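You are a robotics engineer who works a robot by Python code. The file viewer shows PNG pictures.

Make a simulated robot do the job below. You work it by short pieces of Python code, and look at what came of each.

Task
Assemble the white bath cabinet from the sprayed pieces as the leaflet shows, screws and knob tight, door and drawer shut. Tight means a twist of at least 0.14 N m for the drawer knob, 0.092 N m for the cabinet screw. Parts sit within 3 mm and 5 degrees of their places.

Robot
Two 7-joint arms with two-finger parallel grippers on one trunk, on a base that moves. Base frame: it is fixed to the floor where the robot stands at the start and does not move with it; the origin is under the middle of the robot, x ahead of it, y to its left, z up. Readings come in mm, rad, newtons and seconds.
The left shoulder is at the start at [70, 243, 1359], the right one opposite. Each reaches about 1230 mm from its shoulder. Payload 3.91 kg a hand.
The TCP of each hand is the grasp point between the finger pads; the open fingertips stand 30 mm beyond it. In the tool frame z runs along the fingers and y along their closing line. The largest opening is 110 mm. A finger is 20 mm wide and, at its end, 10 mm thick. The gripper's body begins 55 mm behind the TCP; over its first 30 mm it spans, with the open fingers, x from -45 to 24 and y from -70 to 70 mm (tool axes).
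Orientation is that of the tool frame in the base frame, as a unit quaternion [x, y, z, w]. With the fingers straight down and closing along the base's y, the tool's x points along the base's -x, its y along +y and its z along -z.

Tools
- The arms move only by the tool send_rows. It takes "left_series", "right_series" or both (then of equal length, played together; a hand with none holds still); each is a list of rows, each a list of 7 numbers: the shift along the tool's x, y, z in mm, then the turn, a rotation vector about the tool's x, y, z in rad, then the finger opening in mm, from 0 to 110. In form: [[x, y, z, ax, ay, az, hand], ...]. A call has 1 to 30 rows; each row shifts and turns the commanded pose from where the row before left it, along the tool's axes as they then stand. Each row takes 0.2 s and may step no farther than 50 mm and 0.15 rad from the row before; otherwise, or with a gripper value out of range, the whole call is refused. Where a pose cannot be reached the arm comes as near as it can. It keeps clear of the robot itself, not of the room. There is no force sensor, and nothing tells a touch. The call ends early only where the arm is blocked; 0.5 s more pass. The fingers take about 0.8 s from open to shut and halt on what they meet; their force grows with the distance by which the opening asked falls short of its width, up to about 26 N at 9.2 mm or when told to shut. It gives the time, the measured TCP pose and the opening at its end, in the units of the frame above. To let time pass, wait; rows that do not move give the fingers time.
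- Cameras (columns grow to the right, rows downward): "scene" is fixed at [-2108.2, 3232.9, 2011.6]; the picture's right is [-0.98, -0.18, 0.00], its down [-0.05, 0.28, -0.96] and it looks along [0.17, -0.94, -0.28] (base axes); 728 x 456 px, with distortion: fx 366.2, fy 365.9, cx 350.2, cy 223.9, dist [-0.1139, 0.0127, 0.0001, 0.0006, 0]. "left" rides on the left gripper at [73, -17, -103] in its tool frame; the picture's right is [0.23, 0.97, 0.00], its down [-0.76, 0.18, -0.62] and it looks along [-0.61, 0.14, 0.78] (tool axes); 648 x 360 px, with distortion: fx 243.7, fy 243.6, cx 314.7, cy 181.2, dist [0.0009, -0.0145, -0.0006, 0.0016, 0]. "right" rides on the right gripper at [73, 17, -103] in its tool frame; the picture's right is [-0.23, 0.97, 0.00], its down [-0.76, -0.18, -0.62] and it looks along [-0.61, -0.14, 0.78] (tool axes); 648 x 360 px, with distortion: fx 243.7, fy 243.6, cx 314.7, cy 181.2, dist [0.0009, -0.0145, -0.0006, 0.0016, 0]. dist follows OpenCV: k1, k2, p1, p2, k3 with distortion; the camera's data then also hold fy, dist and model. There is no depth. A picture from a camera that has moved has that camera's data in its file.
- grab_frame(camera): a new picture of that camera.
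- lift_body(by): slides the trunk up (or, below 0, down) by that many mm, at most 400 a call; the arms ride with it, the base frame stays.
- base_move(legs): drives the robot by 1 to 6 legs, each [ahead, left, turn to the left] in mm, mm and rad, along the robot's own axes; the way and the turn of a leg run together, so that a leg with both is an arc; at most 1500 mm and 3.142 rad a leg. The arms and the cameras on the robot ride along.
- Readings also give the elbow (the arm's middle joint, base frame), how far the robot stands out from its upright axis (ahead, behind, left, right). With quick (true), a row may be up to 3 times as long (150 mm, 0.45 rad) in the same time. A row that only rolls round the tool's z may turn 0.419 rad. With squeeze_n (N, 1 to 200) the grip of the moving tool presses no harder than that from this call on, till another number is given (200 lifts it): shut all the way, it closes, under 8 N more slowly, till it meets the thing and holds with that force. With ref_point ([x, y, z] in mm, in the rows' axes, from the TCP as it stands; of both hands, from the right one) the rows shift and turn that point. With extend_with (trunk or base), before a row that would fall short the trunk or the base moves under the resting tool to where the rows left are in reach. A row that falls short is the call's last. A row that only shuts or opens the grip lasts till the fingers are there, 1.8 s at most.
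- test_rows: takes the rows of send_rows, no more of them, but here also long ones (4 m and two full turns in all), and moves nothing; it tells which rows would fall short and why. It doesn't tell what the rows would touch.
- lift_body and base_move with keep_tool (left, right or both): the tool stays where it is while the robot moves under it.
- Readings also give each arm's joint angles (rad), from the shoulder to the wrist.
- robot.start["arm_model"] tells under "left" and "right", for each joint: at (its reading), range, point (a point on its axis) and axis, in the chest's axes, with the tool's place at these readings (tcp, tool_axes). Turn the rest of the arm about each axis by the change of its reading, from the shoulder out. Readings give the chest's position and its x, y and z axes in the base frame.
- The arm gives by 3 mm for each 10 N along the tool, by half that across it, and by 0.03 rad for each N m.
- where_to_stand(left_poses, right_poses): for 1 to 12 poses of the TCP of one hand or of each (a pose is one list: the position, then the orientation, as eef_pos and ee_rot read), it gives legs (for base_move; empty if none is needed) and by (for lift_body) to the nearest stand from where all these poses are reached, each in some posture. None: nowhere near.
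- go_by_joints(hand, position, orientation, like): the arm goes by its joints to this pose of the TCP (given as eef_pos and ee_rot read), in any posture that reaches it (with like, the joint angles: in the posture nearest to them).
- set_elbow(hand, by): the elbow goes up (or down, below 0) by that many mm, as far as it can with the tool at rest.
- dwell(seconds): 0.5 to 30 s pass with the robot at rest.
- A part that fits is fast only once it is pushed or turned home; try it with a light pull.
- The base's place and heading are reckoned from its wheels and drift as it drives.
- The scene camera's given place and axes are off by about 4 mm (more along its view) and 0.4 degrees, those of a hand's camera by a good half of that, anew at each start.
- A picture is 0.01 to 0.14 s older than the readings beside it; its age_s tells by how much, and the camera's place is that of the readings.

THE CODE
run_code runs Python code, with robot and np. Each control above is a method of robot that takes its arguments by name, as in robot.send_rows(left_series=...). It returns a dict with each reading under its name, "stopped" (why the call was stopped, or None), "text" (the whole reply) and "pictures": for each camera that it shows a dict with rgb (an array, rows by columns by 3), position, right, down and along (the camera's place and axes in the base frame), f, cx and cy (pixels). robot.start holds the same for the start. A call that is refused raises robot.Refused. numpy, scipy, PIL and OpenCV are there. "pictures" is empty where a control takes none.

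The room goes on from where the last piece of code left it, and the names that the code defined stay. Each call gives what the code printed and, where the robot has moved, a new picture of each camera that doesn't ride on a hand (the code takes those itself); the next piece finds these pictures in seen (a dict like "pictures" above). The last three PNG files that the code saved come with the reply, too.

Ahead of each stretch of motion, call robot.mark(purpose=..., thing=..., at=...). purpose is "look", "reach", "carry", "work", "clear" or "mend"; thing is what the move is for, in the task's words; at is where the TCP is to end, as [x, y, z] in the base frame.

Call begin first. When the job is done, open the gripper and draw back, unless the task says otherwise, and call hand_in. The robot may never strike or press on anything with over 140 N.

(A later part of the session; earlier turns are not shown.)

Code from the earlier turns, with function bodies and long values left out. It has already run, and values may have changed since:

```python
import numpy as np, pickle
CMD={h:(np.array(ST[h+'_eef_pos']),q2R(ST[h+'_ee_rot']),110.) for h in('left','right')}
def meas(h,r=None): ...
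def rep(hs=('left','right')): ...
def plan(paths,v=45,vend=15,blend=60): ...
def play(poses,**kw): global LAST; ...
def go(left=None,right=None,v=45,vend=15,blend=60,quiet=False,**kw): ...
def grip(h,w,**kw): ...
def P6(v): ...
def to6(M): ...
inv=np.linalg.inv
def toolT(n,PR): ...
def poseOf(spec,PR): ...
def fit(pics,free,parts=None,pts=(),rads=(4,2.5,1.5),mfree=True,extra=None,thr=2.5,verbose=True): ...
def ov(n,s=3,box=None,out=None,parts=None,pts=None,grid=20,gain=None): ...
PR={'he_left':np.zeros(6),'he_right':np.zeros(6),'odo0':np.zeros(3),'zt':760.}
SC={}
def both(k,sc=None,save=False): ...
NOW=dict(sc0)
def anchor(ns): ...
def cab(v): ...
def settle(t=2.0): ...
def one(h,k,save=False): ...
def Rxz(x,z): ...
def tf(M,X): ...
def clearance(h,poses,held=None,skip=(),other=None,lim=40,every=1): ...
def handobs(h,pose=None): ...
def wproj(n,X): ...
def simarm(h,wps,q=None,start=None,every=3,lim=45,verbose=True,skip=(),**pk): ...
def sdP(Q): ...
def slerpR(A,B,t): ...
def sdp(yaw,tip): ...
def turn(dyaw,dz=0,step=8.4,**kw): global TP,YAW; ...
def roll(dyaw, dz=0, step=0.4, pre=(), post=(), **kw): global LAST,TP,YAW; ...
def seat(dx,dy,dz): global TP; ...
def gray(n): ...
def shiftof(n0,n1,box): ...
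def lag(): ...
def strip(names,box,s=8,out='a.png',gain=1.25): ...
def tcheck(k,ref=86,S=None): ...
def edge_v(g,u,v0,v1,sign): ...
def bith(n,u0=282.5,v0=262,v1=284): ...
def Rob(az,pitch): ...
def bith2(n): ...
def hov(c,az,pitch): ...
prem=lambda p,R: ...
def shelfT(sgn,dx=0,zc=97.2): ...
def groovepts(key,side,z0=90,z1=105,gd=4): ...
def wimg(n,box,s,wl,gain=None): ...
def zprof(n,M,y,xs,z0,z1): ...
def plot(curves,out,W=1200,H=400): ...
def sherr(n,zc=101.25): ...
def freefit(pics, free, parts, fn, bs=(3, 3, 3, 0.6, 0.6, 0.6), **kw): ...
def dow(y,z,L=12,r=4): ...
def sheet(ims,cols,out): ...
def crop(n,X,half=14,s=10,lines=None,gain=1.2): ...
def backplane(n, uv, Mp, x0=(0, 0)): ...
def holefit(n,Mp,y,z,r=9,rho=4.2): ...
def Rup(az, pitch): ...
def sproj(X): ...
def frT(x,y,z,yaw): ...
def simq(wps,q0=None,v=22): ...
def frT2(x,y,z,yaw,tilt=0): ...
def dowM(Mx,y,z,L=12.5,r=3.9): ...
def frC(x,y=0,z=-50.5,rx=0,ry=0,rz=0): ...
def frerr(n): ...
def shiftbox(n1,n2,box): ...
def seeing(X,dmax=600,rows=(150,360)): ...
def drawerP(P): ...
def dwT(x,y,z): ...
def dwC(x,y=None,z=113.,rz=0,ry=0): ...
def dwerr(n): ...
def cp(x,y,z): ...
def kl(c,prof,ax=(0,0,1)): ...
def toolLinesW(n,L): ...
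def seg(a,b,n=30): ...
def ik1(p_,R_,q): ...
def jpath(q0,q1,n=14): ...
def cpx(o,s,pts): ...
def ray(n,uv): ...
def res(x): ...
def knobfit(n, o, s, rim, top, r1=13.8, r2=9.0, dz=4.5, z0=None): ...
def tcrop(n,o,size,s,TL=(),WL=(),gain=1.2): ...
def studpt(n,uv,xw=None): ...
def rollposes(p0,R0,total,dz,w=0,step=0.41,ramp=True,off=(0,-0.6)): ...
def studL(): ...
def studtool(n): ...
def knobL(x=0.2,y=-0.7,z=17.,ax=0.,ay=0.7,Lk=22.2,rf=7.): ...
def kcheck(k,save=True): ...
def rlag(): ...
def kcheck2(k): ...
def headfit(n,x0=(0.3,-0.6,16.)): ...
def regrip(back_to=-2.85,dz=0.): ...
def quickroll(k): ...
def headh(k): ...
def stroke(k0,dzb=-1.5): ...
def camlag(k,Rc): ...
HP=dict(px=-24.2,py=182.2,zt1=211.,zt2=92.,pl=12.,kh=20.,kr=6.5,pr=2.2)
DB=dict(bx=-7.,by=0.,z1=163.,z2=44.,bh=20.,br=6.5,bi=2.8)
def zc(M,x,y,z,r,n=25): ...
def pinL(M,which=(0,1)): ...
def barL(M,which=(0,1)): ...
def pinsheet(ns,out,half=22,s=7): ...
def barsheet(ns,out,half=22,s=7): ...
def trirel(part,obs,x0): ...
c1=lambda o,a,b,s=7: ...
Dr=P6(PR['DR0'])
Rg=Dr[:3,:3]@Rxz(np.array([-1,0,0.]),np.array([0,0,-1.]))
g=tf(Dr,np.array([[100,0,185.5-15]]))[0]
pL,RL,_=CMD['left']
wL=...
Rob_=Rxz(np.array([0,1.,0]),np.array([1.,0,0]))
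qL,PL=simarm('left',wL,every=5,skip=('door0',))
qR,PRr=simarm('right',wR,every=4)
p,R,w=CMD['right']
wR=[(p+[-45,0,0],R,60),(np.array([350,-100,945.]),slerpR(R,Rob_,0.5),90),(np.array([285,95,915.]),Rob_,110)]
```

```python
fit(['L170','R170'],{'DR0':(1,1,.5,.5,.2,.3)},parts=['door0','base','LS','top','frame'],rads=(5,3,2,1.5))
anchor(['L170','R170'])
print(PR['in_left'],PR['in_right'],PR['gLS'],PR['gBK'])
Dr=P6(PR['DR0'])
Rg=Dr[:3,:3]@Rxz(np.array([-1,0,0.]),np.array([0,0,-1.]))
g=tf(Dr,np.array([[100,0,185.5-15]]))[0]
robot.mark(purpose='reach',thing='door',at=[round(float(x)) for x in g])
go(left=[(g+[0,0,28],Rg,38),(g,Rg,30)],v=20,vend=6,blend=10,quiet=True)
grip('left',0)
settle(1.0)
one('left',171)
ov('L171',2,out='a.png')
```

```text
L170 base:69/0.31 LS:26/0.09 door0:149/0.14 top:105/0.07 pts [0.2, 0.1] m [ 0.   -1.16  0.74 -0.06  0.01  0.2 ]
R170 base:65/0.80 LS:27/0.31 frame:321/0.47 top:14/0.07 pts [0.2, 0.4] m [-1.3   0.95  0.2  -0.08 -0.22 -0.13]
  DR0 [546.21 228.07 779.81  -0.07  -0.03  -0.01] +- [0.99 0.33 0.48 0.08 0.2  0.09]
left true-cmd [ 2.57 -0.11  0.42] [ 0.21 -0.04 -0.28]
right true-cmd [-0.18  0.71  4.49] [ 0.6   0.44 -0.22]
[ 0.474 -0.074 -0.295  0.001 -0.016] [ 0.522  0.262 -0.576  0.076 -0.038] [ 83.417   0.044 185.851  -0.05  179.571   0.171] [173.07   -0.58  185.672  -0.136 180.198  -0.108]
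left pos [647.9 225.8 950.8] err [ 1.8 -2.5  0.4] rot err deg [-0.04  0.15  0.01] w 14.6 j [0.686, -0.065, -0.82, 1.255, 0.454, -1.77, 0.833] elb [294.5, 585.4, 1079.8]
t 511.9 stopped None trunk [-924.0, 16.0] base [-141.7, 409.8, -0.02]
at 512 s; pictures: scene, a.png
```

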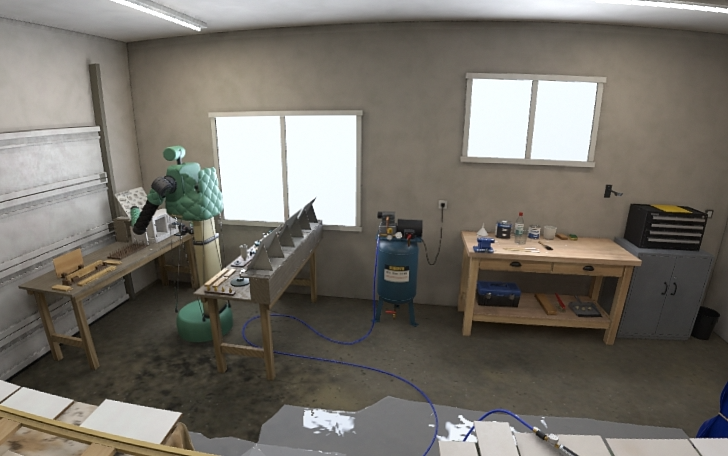

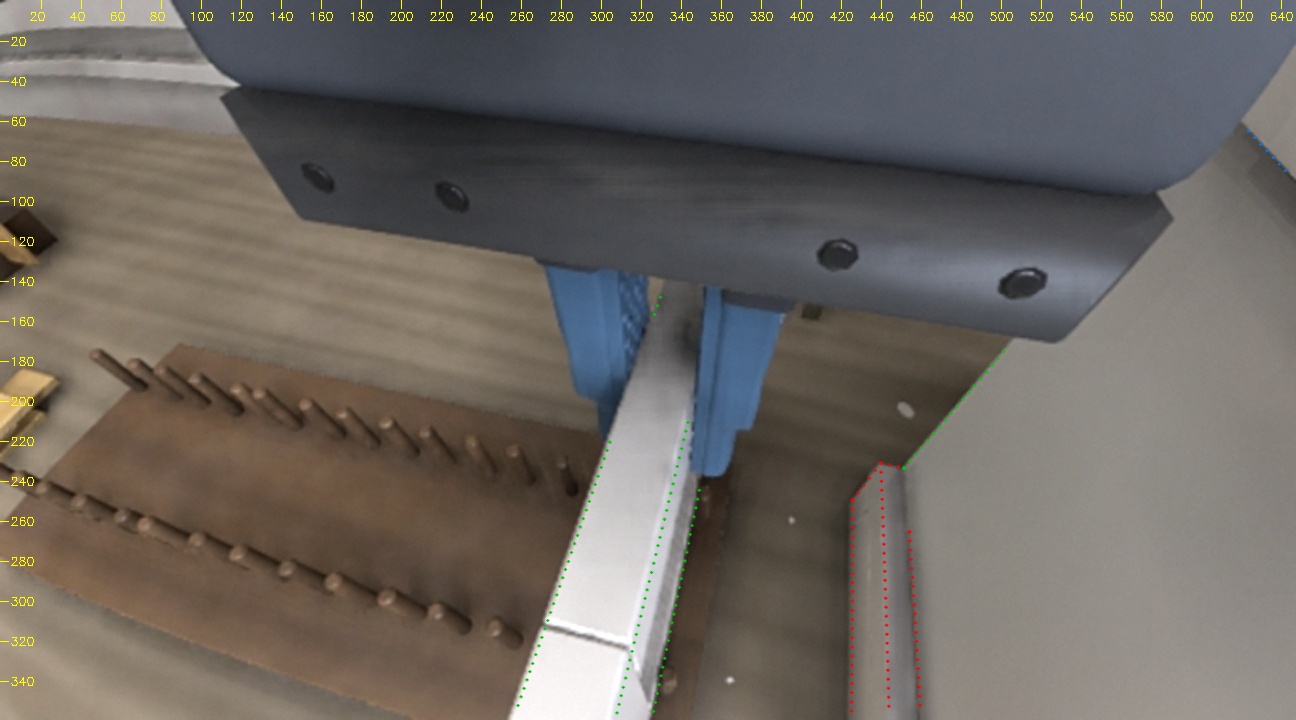

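```python
fit(['L171'],{'DR0':(.3,.7,.3,.4,.1,.3)},parts=['door0','base','LS','top'],rads=(4,2.5,1.5))
PR['gDR']=np.array(to6(inv(toolT('L171',PR))@P6(PR['DR0']))); print(np.round(inv(P6(PR['gDR'])),3))
NOW['door0']=('held','left','gDR')
anchor(['L171'])
def drT(x,y,z,yaw): # TCP-centred
    Gi=inv(P6(PR['gDR'])); Md=P6(np.array([x,y,z,0,0,yaw],float))@P6(np.array([-Gi[0,3],0,0,0,0,0])); Tt=Md@Gi; return (Tt[:3,3],Tt[:3,:3],0)
def drM(dx=0,dy=0,dz=0,op=28.):
    Mf_=cab([0,0,0,0,0,0])@P6(PR['cFR'])
    zb=HP['zt1']-HP['pl']-(DB['z1']-DB['bh'])
    return Mf_@P6(np.array([HP['px']+dx,HP['py']+dy,zb+dz,0,0,-90-op]))@P6(np.array([-DB['bx'],-DB['by'],0,0,0,0.]))
def drC(*a,**k):
    Tt=drM(*a,**k)@inv(P6(PR['gDR'])); return (Tt[:3,3],Tt[:3,:3],0)
print(drC(-18,0,13)[0])
pL,RL,_=CMD['left']
wL=[(pL+[0,0,25],RL,0),drT(640,229,832,0),drT(540,255,838,-12),drT(445,245,838,-52),drT(412,160,836,-92),drT(425,65,834,-113),drC(-18,0,13)]
qL,PL=simarm('left',wL,every=4,skip=('door0',))
P=plan({'left':wL},v=15,vend=15,blend=40)['left']
clearance('left',[(a,b,15) for a,b,c in P[4:]],held=('door0',P6(PR['gDR'])),skip=('door0',),lim=60,other=handobs('right'))
pO=np.array([432,98,915.])
clearance('left',[(P[-1][0],P[-1][1],15)],held=('door0',P6(PR['gDR'])),skip=('door0',),lim=60,other=handobs('right',(pO,Rob_,110)))
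```

```text
L171 base:77/0.39 LS:19/0.05 door0:105/0.14 top:8/0.07 pts [0.2] m [-0.97 -1.14  0.92  0.12  0.   -0.01]
  DR0 [546.21 227.66 779.77  -0.01  -0.03  -0.1 ] +- [0.3  0.34 0.28 0.12 0.1  0.16]
[[ -1.     -0.002  -0.001 100.706]
 [ -0.002   1.     -0.002   0.063]
 [  0.001  -0.002  -1.    170.132]
 [  0.      0.      0.      1.   ]]
left true-cmd [ 0.72 -0.69 -0.42] [-0.07  0.05  0.04]
[ 452.903   14.552 1003.042]
0 [647. 228. 967.] [ 0.7  -0.06 -0.81  1.25  0.47 -1.78  0.83] 0.0 [ 299.  580. 1084.]
4 [ 524.  253. 1008.] [ 0.6   0.07 -0.9   1.64  0.54 -1.94  0.69] 0.0 [ 259.  649. 1046.]
8 [ 455.  244. 1008.] [ 0.62  0.13 -1.04  1.77  0.64 -1.93  0.36] 0.0 [ 262.  681. 1050.]
12 [ 423.  189. 1007.] [ 0.7   0.09 -1.19  1.74  0.72 -1.88 -0.02] 0.0 [ 293.  656. 1074.]
16 [ 422.   87. 1005.] [ 0.81 -0.06 -1.31  1.55  0.79 -1.78 -0.45] 0.0 [ 330.  572. 1117.]
19 [ 453.   15. 1003.] [ 0.88 -0.19 -1.33  1.33  0.82 -1.7  -0.66] 0.0 [ 341.  501. 1152.]
left n 20 ikerr 0.0 margin 0.06 arm clear {}
left 50 {('fingers', 'frame'): (np.float64(46.5), 49), ('body', 'frame'): (np.float64(29.8), 49), ('body', 'top'): (np.float64(40.0), 49), ('door0', 'base'): (np.float64(44.0), 49), ('door0', 'LS'): (np.float64(39.7), 49), ('door0', 'frame'): (np.float64(17.9), 49), ('door0', 'top'): (np.float64(39.2), 49), ('door0', 'rack'): (np.float64(14.7), 0)}
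left 1 {('fingers', 'frame'): (np.float64(46.5), 0), ('fingers', 'right'): (np.float64(56.2), 0), ('body', 'frame'): (np.float64(29.8), 0), ('body', 'top'): (np.float64(40.0), 0), ('door0', 'base'): (np.float64(44.0), 0), ('door0', 'LS'): (np.float64(39.7), 0), ('door0', 'frame'): (np.float64(17.9), 0), ('door0', 'top'): (np.float64(39.2), 0), ('door0', 'right'): (np.float64(19.1), 0)}
at 512 s; pictures: none, as the robot has not moved
```

```python
pO=np.array([432,108,915.])
PL_=plan({'left':wL},v=40,vend=8,blend=40)['left']
PR_=plan({'right':[(pO,Rob_,110)]},v=35,vend=8)['right']
k=len(PL_)-3
PRR=[CMD['right']]*k+list(PR_); n=len(PRR); PLL=list(PL_)+[PL_[-1]]*(n-len(PL_))
print(len(PL_),len(PR_),n)
for i in range(k-2,n):
    clearance('left',[(PLL[i][0],PLL[i][1],15)],held=('door0',P6(PR['gDR'])),skip=('door0','frame','top','base','LS','rack'),lim=60,other=handobs('right',PRR[i]))
robot.mark(purpose='carry',thing='door',at=[round(float(x)) for x in drC(0,0,0)[0]])
play({'left':PLL,'right':PRR}); rep()
settle(1.5)
both(172)
ov('L172',2,out='a.png'); ov('R172',2,out='b.png')
```

```text
23 7 27
left 1 {}
left 1 {}
left 1 {}
left 1 {}
left 1 {}
left 1 {('door0', 'right'): (np.float64(59.0), 0)}
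left 1 {('door0', 'right'): (np.float64(40.8), 0)}
left 1 {('door0', 'right'): (np.float64(30.1), 0)}
left 1 {('door0', 'right'): (np.float64(23.8), 0)}
left pos [ 453.9   13.2 1002.9] err [ 1.  -1.4 -0.1] rot err deg [ 0.07 -0.04  0.04] w 14.6 j [0.993, -0.18, -1.47, 1.344, 0.963, -1.623, -0.565] elb [376.2, 515.3, 1195.5]
right pos [432.5 104.5 912.5] err [ 0.5 -3.5 -2.5] rot err deg [-0.23  0.23  0.46] w 107.5 j [0.887, 0.962, -2.053, 1.963, -1.047, -1.473, -2.48] elb [168.6, -258.8, 1253.2]
t 517.9 stopped None trunk [-924.0, 16.0] base [-141.7, 409.7, -0.02]
at 518 s; pictures: scene, a.png, b.png
```

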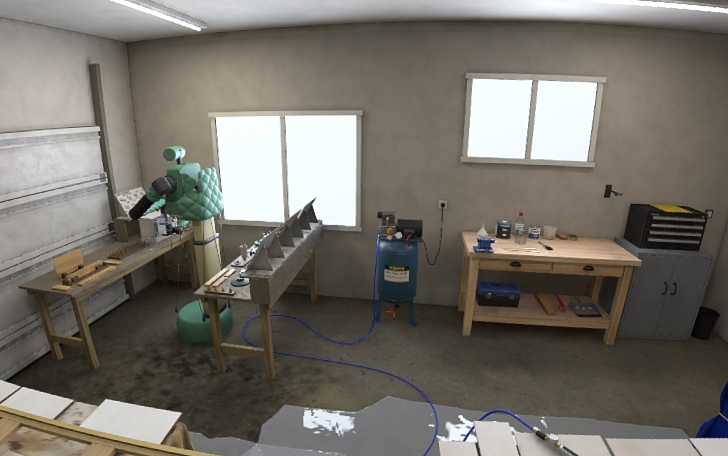

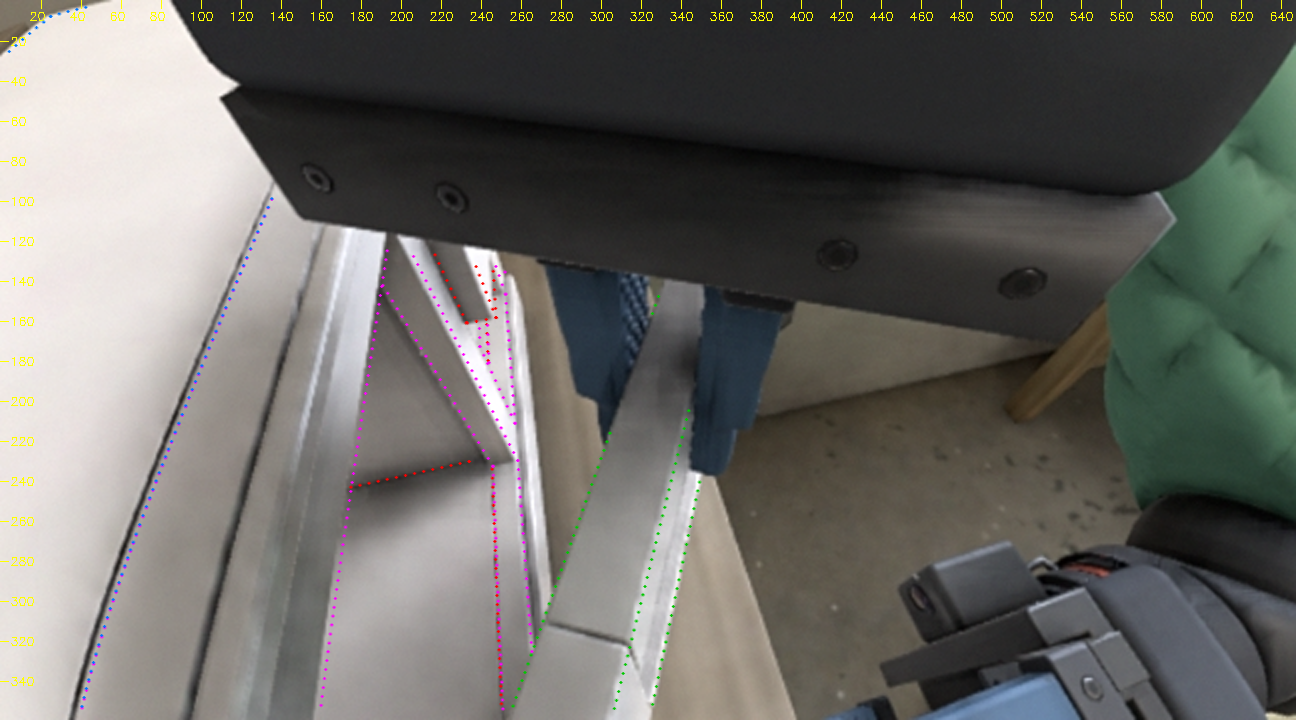

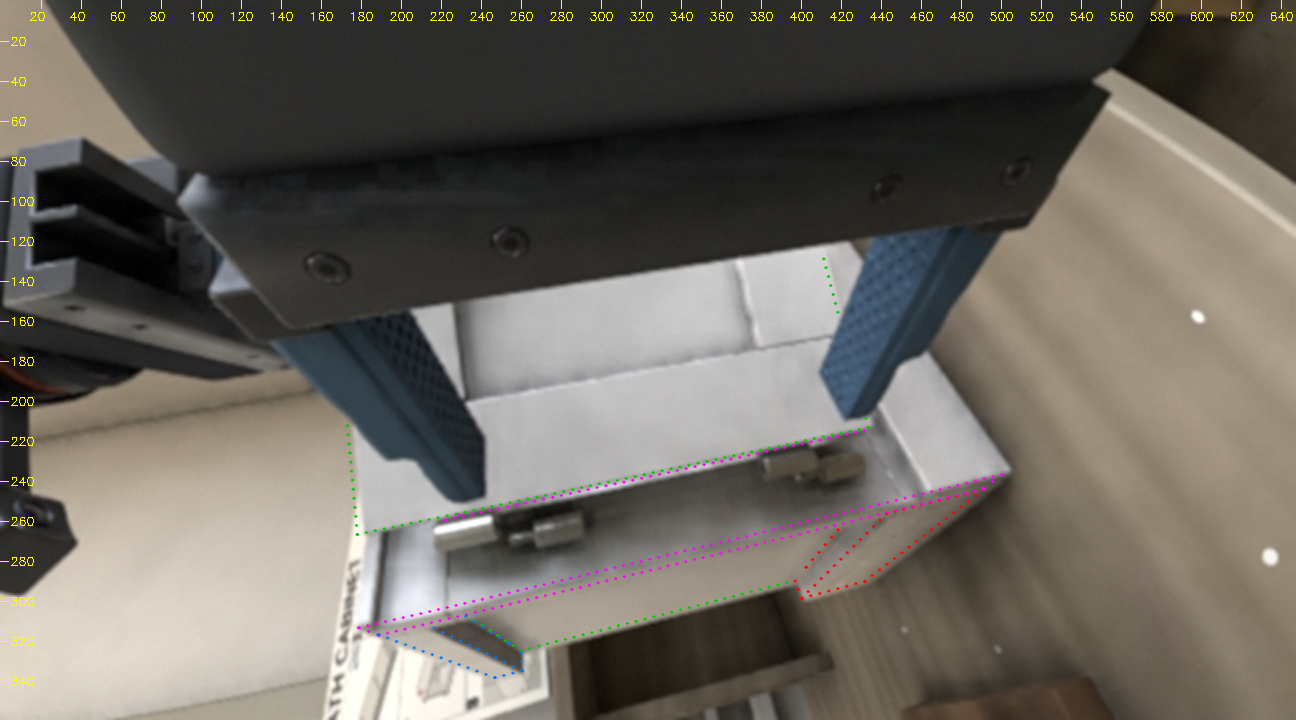

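```python
fit(['L172','R172'],{'gDR':(.7,.3,.7,.2,.5,.3)},parts=['door0','base','LS','top','frame','drawer'],rads=(5,3,2,1.5))
def hingeview(k,out='a.png',s=11):
    n='R%d'%k
    Md=poseOf(SC[n]['door0'],PR); Mf_=poseOf(SC[n]['frame'],PR)
    ims=[];ims2=[]
    for i in (0,1):
        zt=HP['zt1'] if i==0 else HP['zt2']
        c=np.array(wproj(n,tf(Mf_,np.array([[HP['px'],HP['py'],zt+1]]))))[0]
        o=(int(c[0])-48,int(c[1])-17)
        ims.append(tcrop(n,o,(100,32),s,gain=1.25)); ims2.append(tcrop(n,o,(100,32),s,gain=1.25,WL=pinL(Mf_,(i,))+barL(Md,(i,))))
        print(o)
    sheet([ims[0],ims2[0],ims[1],ims2[1]],1,out)
def drerr(k):
    n='R%d'%k
    Tm=inv(poseOf(SC[n]['frame'],PR))@poseOf(SC[n]['door0'],PR)
    for i in (0,1):
        z=(DB['z1'] if i==0 else DB['z2'])-DB['bh']; zt=HP['zt1'] if i==0 else HP['zt2']
        print('  barrel',i,'bottom - pin tip',(tf(Tm,np.array([[DB['bx'],DB['by'],z]]))[0]-[HP['px'],HP['py'],zt]).round(2))
    print('  yaw',np.degrees(np.arctan2(Tm[1,0],Tm[0,0])).round(2),'axis',Tm[:3,2].round(4))
drerr(172); hingeview(172)
ov('R172',3,box=(160,110,520,350),out='b.png')
```

```text
L172 base:47/0.65 door0:96/0.46 frame:263/0.27 top:79/0.19 drawer:27/0.16 pts [] m [-1.55 -0.73 -0.6   0.16  0.21 -0.  ]
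R172 base:46/0.44 LS:43/0.21 door0:85/0.47 frame:128/0.45 top:36/0.23 pts [] m [-1.47  1.14 -1.07 -0.02 -0.24 -0.07]
  gDR [ 99.85   0.48 171.44  -0.22 179.74   0.11] +- [0.39 0.19 0.33 0.15 0.15 0.08]
  barrel 0 bottom - pin tip [-19.39   0.13   2.86]
  barrel 1 bottom - pin tip [-19.99   0.76   2.76]
  yaw -117.82 axis [ 0.005 -0.005  1.   ]
(207, 252)
(351, 220)
at 518 s; pictures: a.png, b.png
```

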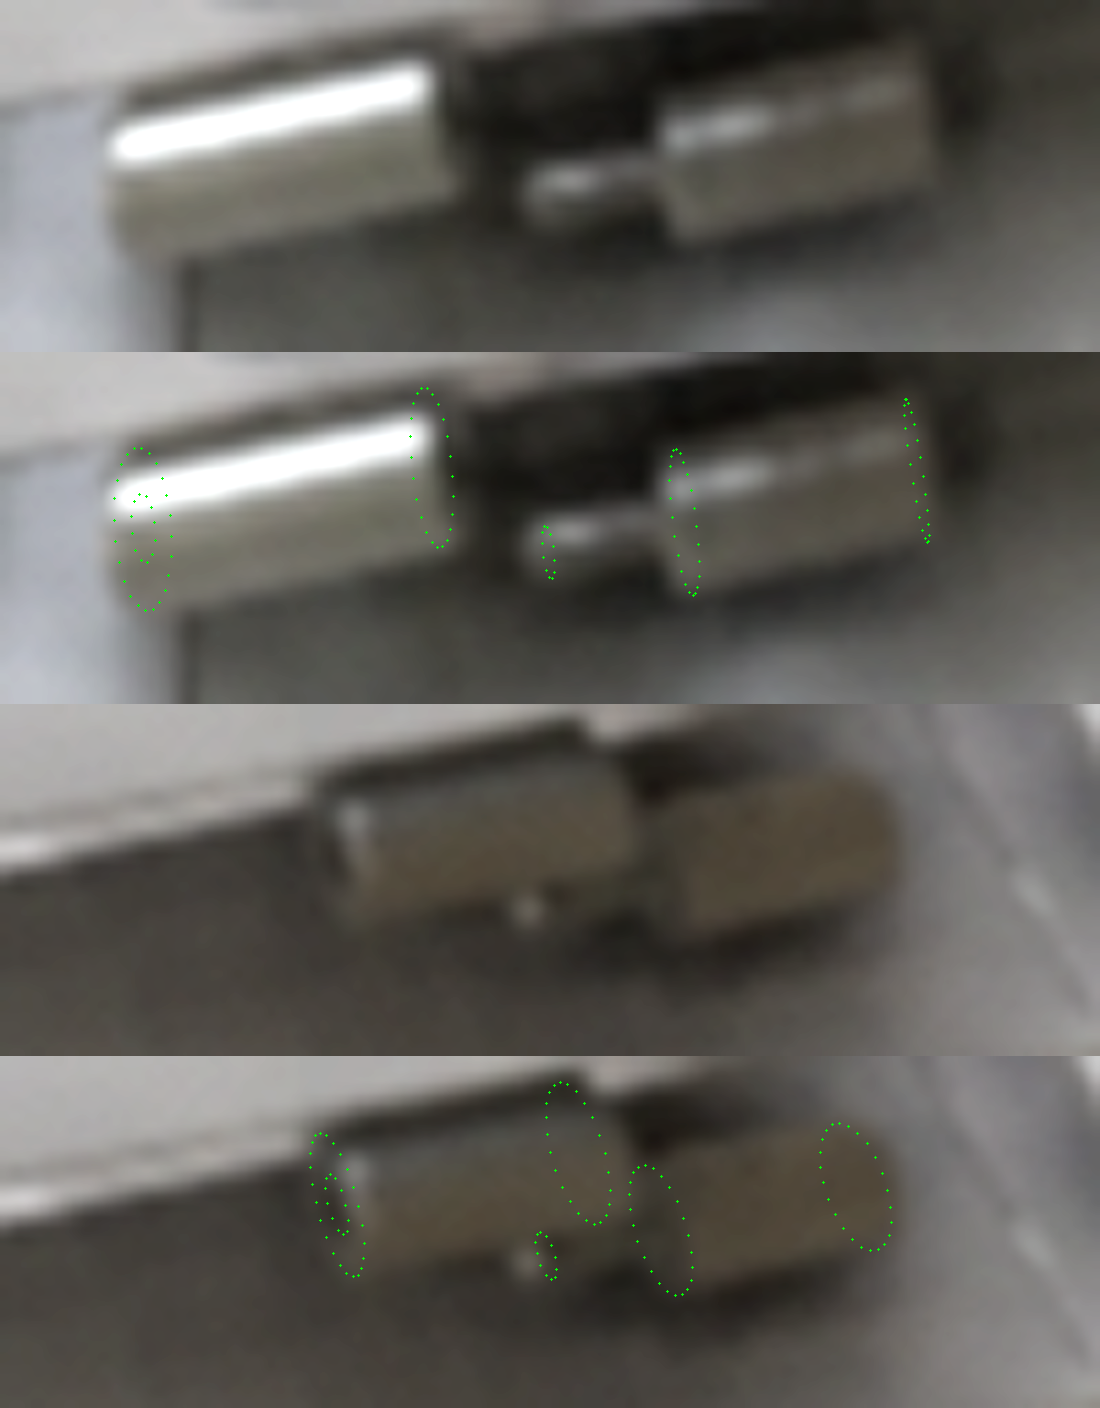

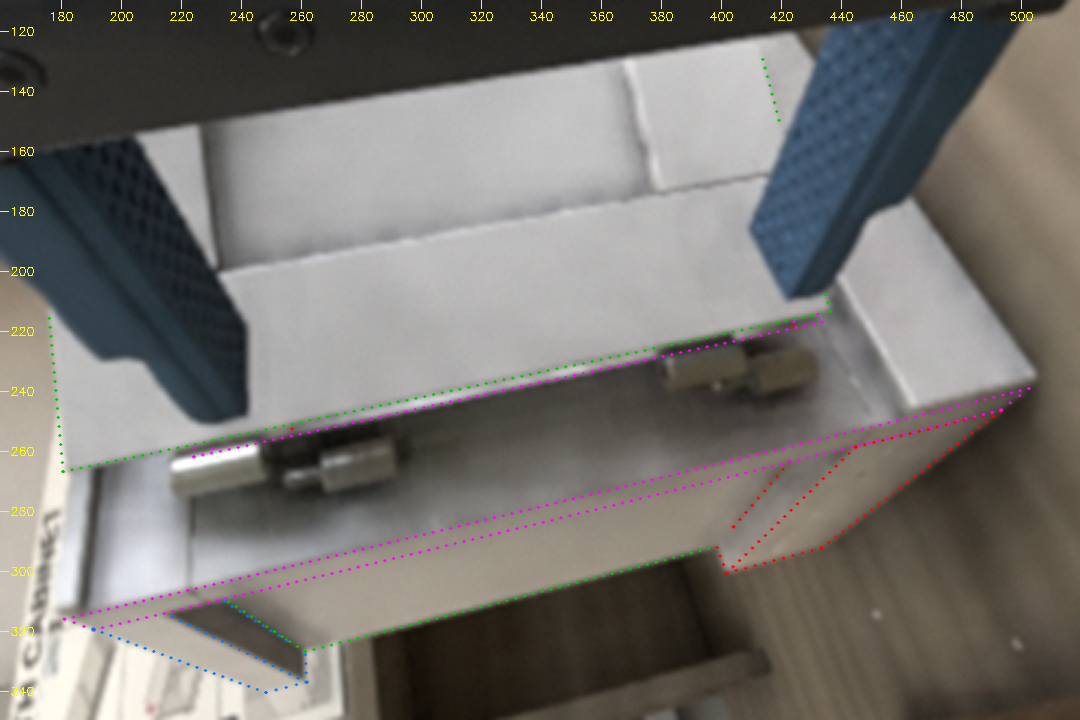

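```python
anchor(['L172'])
robot.mark(purpose='carry',thing='door',at=[round(float(x)) for x in drC(0,0,0)[0]])
go(left=[drC(-10,0,14.3),drC(0,0,14.3)],v=7,vend=2.5,blend=4)
settle(1.5)
both(173)
fit(['L172','R172','L173','R173'],{'gDR':(.5,.3,.5,.2,.3,.3)},parts=['door0','base','LS','top','frame','drawer'],rads=(4,3,2,1.5))
drerr(173); hingeview(173)
ov('L173',2,out='b.png')
```

```text
left true-cmd [-1.38  0.14 -0.04] [0.4  0.01 0.19]
left pos [ 472.6   12.7 1004.7] err [ 2.1 -2.1 -0.5] rot err deg [-0.14 -0.23  0.17] w 14.6 j [1.012, -0.182, -1.47, 1.314, 0.974, -1.604, -0.588] elb [379.1, 514.9, 1204.0]
t 519.2 stopped None trunk [-924.0, 16.0] base [-141.7, 409.8, -0.02]
L172 base:47/0.64 door0:98/0.44 frame:263/0.26 top:79/0.18 drawer:27/0.17 pts [] m [-1.55 -0.89 -0.75  0.17  0.24 -0.03]
R172 base:46/0.45 LS:43/0.23 door0:85/0.50 frame:128/0.44 top:36/0.20 pts [] m [-1.42  0.62 -1.16 -0.1  -0.24 -0.12]
L173 base:27/0.50 door0:99/0.40 frame:219/0.29 top:81/0.20 drawer:23/0.29 pts [] m [-1.55 -1.09  0.38  0.05  0.33  0.01]
R173 base:48/0.45 LS:43/0.26 door0:87/0.18 frame:107/0.29 top:39/0.30 pts [] m [-1.32  0.79 -1.01 -0.06 -0.24 -0.11]
  gDR [ 99.65   0.45 172.09  -0.28 179.65   0.2 ] +- [0.27 0.16 0.23 0.13 0.1  0.06]
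  barrel 0 bottom - pin tip [-0.18 -0.45  4.81]
  barrel 1 bottom - pin tip [ 0.11 -0.52  4.71]
  yaw -117.88 axis [-0.002  0.001  1.   ]
(206, 253)
(350, 221)
at 519 s; pictures: scene, a.png, b.png
```

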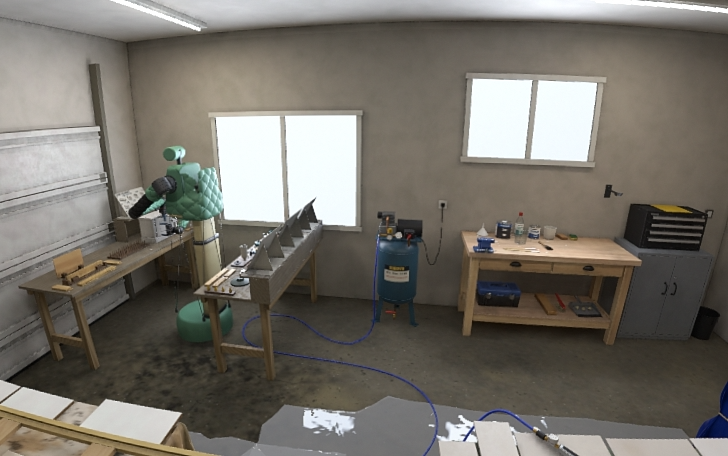

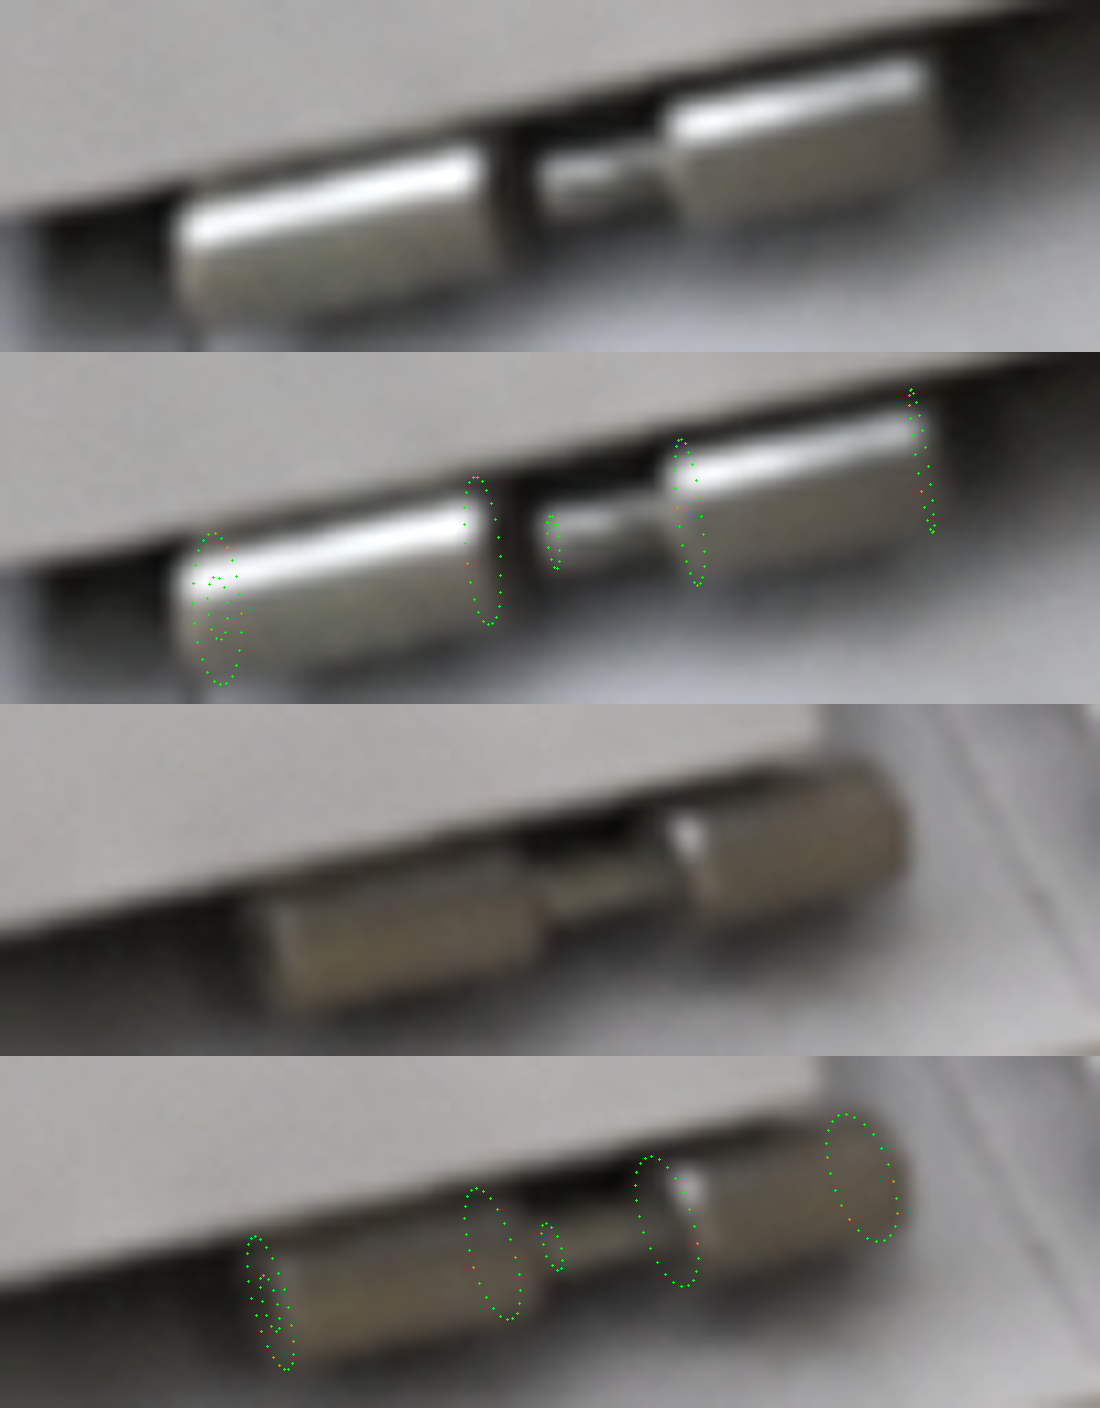

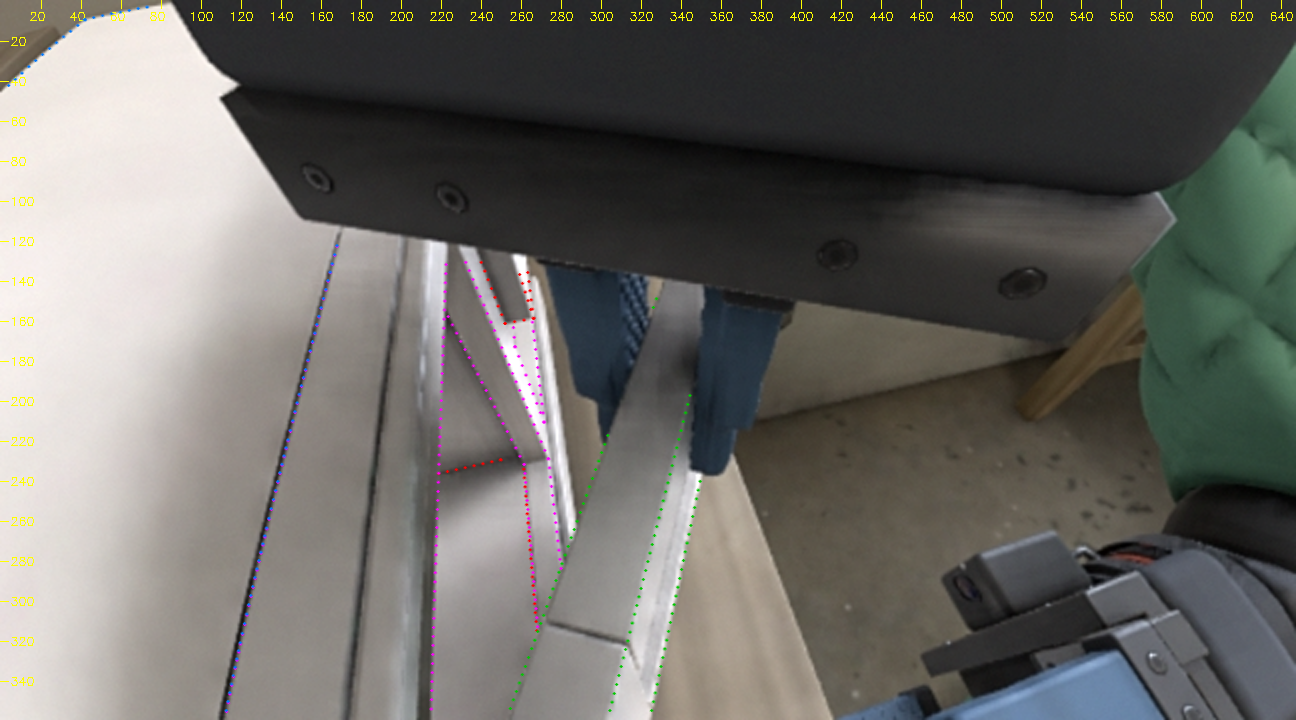

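```python
p,R,w=CMD['left']
m0=meas('left')[0]
go(left=[(p+[0,0.2,-9],R,0)],v=3,vend=2)
settle(1.0)
both(174)
print(meas('left')[0]-m0)
fit(['L174','R174'],{'gDR':(.3,.2,.3,.2,.3,.2)},parts=['door0','base','LS','top','frame','drawer'],rads=(4,3,2,1.5))
drerr(174); hingeview(174)
```

```text
left pos [ 472.3   12.2 1000.5] err [ 1.8 -2.8  4.3] rot err deg [ 0.02 -0.27 -0.08] w 14.6 j [1.009, -0.185, -1.473, 1.302, 0.97, -1.6, -0.593] elb [380.9, 510.2, 1199.9]
t 520.4 stopped None trunk [-924.0, 16.0] base [-141.7, 409.7, -0.02]
[-0.3 -0.5 -4.2]
L174 base:29/0.40 door0:103/0.36 frame:225/0.24 top:73/0.19 drawer:20/0.24 pts [] m [-1.78 -1.28  0.72  0.11  0.33  0.02]
R174 base:49/0.41 LS:43/0.30 door0:81/0.15 frame:103/0.30 top:38/0.21 pts [] m [-1.4   0.61 -0.93 -0.08 -0.24 -0.14]
  gDR [ 99.75   0.37 172.15  -0.38 179.61   0.25] +- [0.25 0.15 0.23 0.14 0.13 0.07]
  barrel 0 bottom - pin tip [-0.12 -0.33  0.1 ]
  barrel 1 bottom - pin tip [-0.01  0.09  0.  ]
  yaw -117.93 axis [-0.001 -0.004  1.   ]
(206, 252)
(350, 220)
at 520 s; pictures: scene, a.png
```

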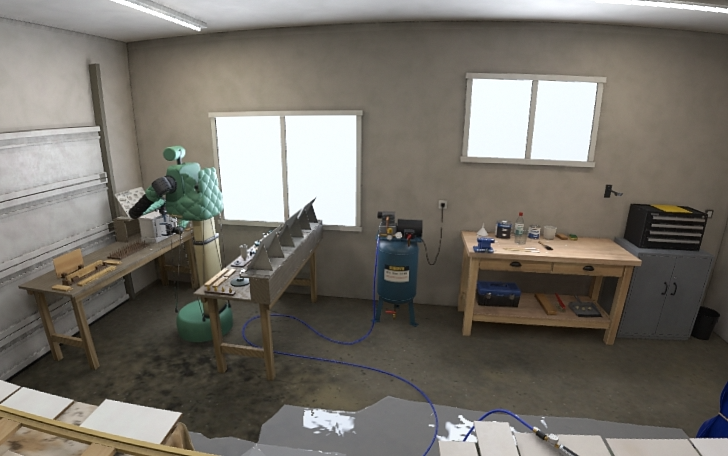

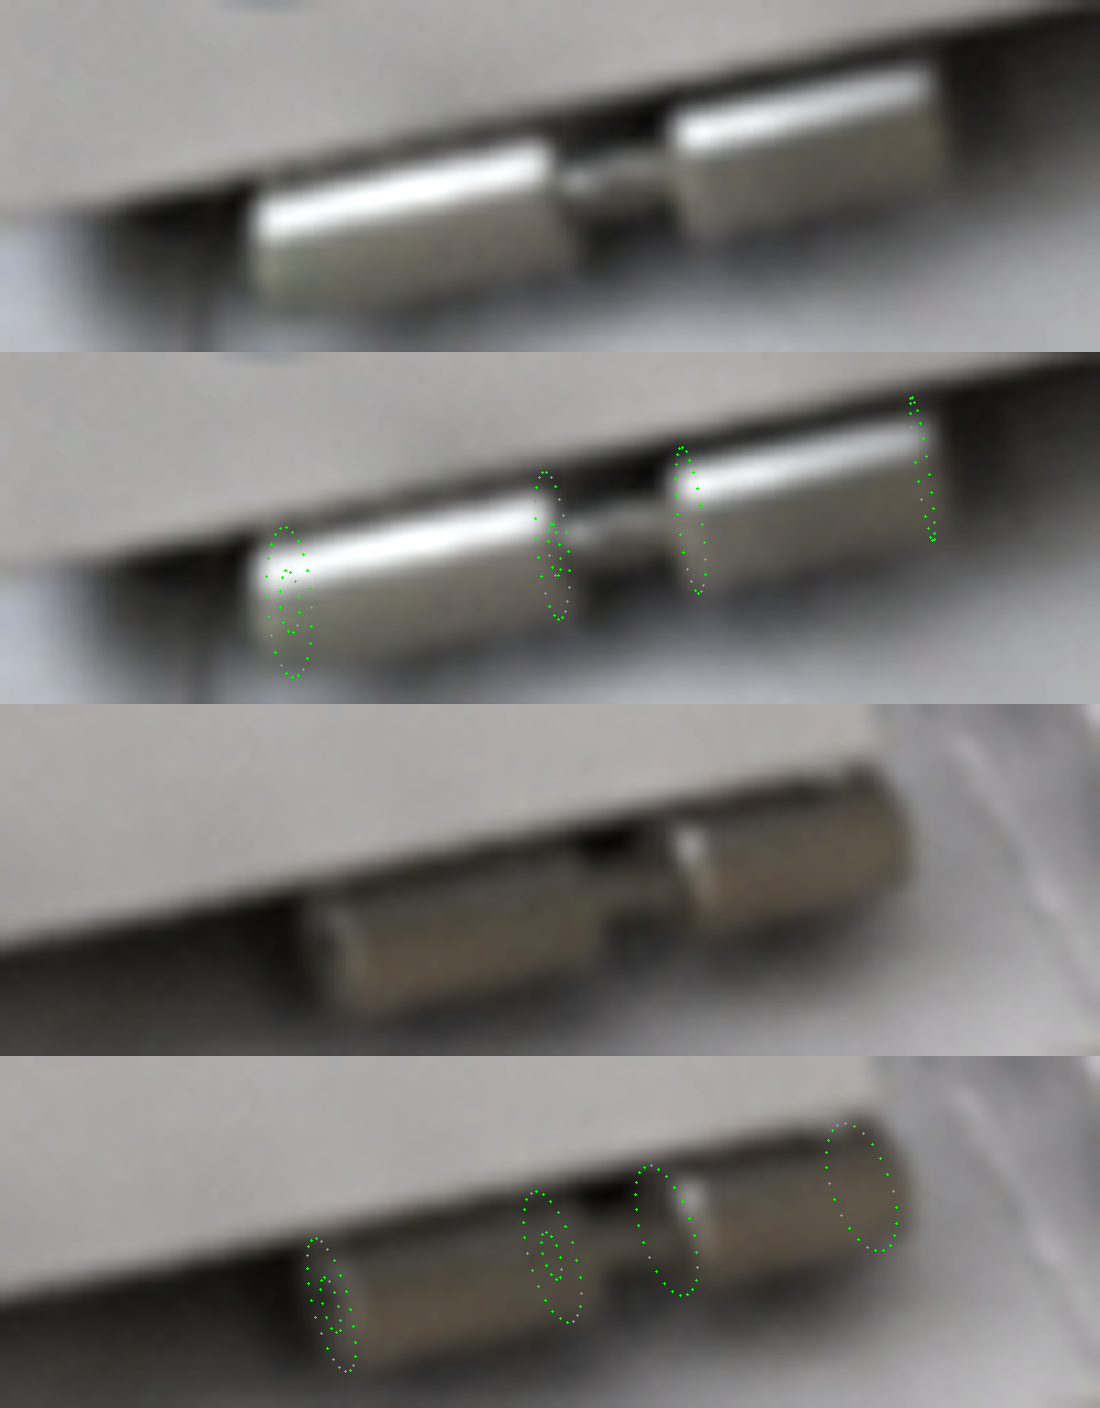

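```python
p,R,w=CMD['left']
m0=meas('left')[0]
go(left=[(p+[0,0,-4],R,0)],v=2,vend=2)
settle(1.0)
both(175)
print(meas('left')[0]-m0)
fit(['L175','R175'],{'gDR':(.3,.2,.3,.3,.8,.3)},parts=['door0','base','LS','top','frame','drawer'],rads=(4,3,2,1.5))
drerr(175); hingeview(175)
```

```text
left pos [471.   13.5 991.8] err [ 0.5 -1.5 -0.4] rot err deg [-0.32  0.07 -0.34] w 14.7 j [1.0, -0.182, -1.477, 1.297, 0.969, -1.587, -0.606] elb [377.5, 512.2, 1197.3]
t 521.5 stopped None trunk [-924.0, 16.0] base [-141.7, 409.8, -0.02]
[-1.3  1.3 -8.7]
L175 base:35/0.44 door0:100/0.34 frame:237/0.25 top:70/0.21 drawer:17/0.26 pts [] m [-1.15 -1.18  0.83  0.04  0.34 -0.11]
R175 base:44/0.46 LS:43/0.29 door0:80/0.21 frame:103/0.25 top:37/0.18 pts [] m [-2.05  0.59  0.01 -0.15 -0.22 -0.16]
  gDR [ 99.83   0.3  171.93  -0.49 179.59   0.28] +- [0.25 0.16 0.23 0.17 0.14 0.07]
  barrel 0 bottom - pin tip [ 0.21  0.29 -8.1 ]
  barrel 1 bottom - pin tip [-0.03 -0.06 -8.2 ]
  yaw -118.37 axis [0.002 0.003 1.   ]
(205, 253)
(349, 221)
at 521 s; pictures: scene, a.png
```

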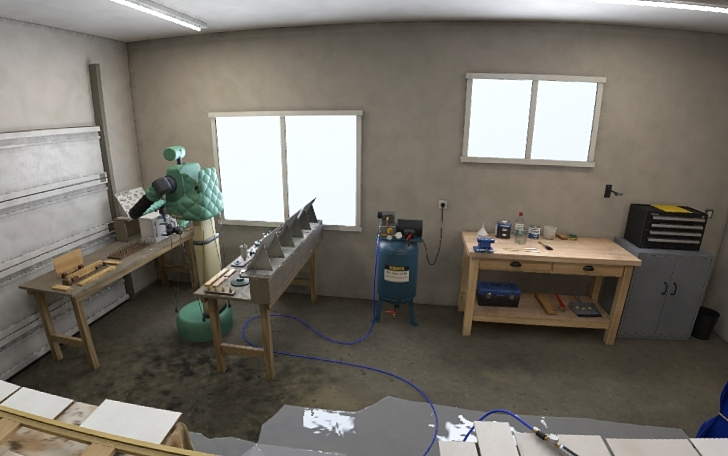

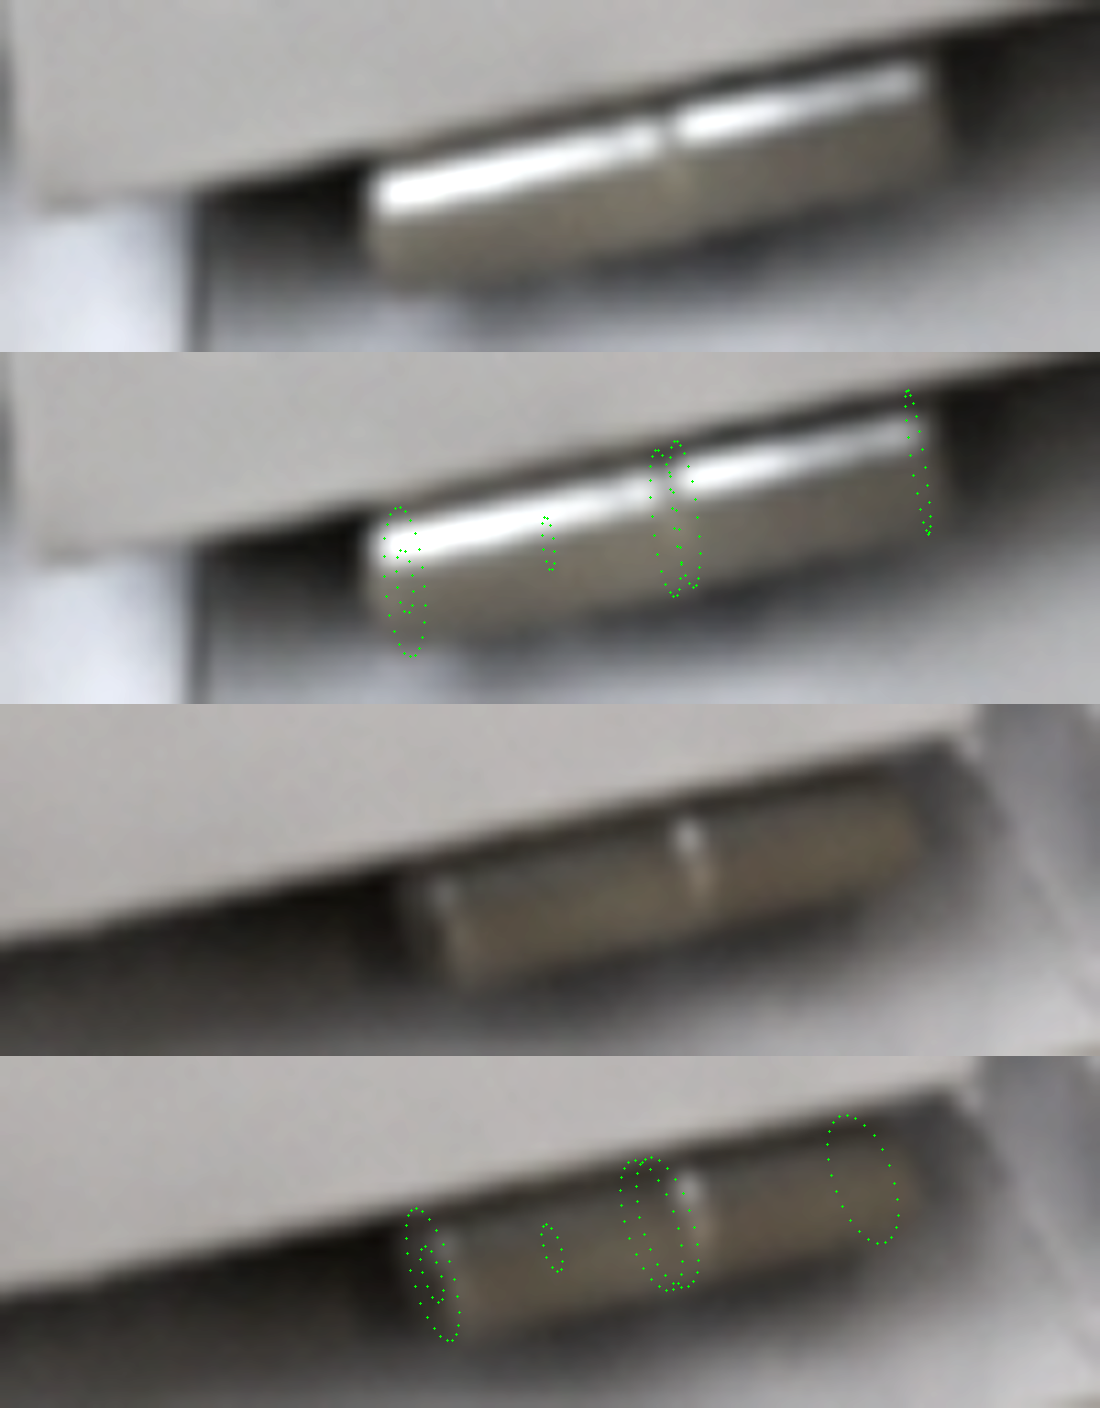

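```python
anchor(['L175','R175'])
PR['cDR']=np.array(to6(inv(cab([0,0,0,0,0,0]))@drM(0,0,0.5,28.4)))
robot.mark(purpose='clear',thing='door',at=[471,14,1068])
grip('left',32)
NOW['door0']=('on','base0','cDR')
one('right',176)
print('door/hinge shift on release',shiftbox('R175','R176',(234,250,296,284)),shiftbox('R175','R176',(380,222,440,250)),shiftbox('R175','R176',(355,125,400,185)))
pL,RL,_=CMD['left']; p,R,w=CMD['right']
wL=[(pL+[0,0,78],RL,36)]
wR=[(np.array([416,70,915.]),Rob_,110),(np.array([412,12,915.]),Rob_,110)]
PP=plan({'left':wL,'right':wR},v=25,vend=10,blend=20)
for a,b in zip(PP['left'],PP['right']):
    clearance('right',[b],lim=25,other=handobs('left',a))
_=simarm('right',wR+[(np.array([484,12,915.]),Rob_,110)],every=100,skip=('door0',))
```

```text
left true-cmd [-0.41  0.02  0.71] [-0.08 -0.05 -0.2 ]
right true-cmd [ 0.22 -0.19 -1.79] [-0.32  0.28  0.24]
left pos [471.5  13.8 991.2] err [ 1.4 -1.3 -1.7] rot err deg [-0.14  0.17 -0.13] w 31.8 j [1.0, -0.18, -1.477, 1.3, 0.969, -1.588, -0.604] elb [378.5, 512.2, 1193.5]
t 522.4 stopped None trunk [-924.0, 16.0] base [-141.7, 409.8, -0.02]
door/hinge shift on release (1.09, -1.14, 0.982) (0.75, -0.46, 0.995) (1.31, -0.24, 0.984)
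right 1 {}
right 1 {}
right 1 {}
right 1 {('fingers', 'door0'): (np.float64(21.7), 0)}
right 1 {('fingers', 'door0'): (np.float64(15.1), 0)}
right 1 {('fingers', 'door0'): (np.float64(11.3), 0)}
0 [426.  93. 914.] [ 0.89  0.97 -2.05  1.95 -1.04 -1.46 -2.47] 0.0 [ 165. -272. 1250.]
5 [484.  12. 915.] [ 0.95  1.04 -2.05  1.85 -1.05 -1.32 -2.33] 0.0 [ 153. -295. 1284.]
right n 6 ikerr 0.0 margin 0.49 arm clear {}
at 522 s; pictures: scene
```

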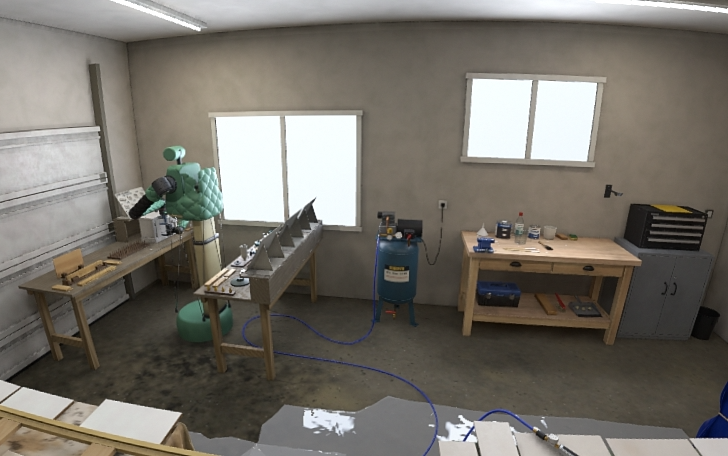

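```python
settle(1.0)
both(177)
fit(['L177','R177'],{'cDR':(1,1,1,.3,.3,2)},parts=['door0','base','LS','top','frame','drawer'],rads=(6,4,3,2,1.5))
drerr(177); hingeview(177,s=7)
ov('L177',2,out='b.png')
```

```text
L177 base:33/0.42 door0:137/0.27 frame:233/0.31 top:70/0.18 drawer:7/0.22 pts [] m [-2.49 -0.55  1.02  0.11  0.3   0.03]
R177 base:51/0.45 LS:43/0.32 door0:79/0.20 frame:105/0.18 top:36/0.16 pts [] m [-1.41  1.34 -0.55 -0.16 -0.29 -0.2 ]
  cDR [ -28.12  176.      7.49   -0.02    0.24 -118.58] +- [0.34 0.26 0.28 0.13 0.11 0.1 ]
  barrel 0 bottom - pin tip [ 0.34 -0.2  -8.1 ]
  barrel 1 bottom - pin tip [ 0.09  0.14 -8.2 ]
  yaw -118.58 axis [ 0.002 -0.003  1.   ]
(206, 252)
(350, 220)
at 522 s; pictures: a.png, b.png
```

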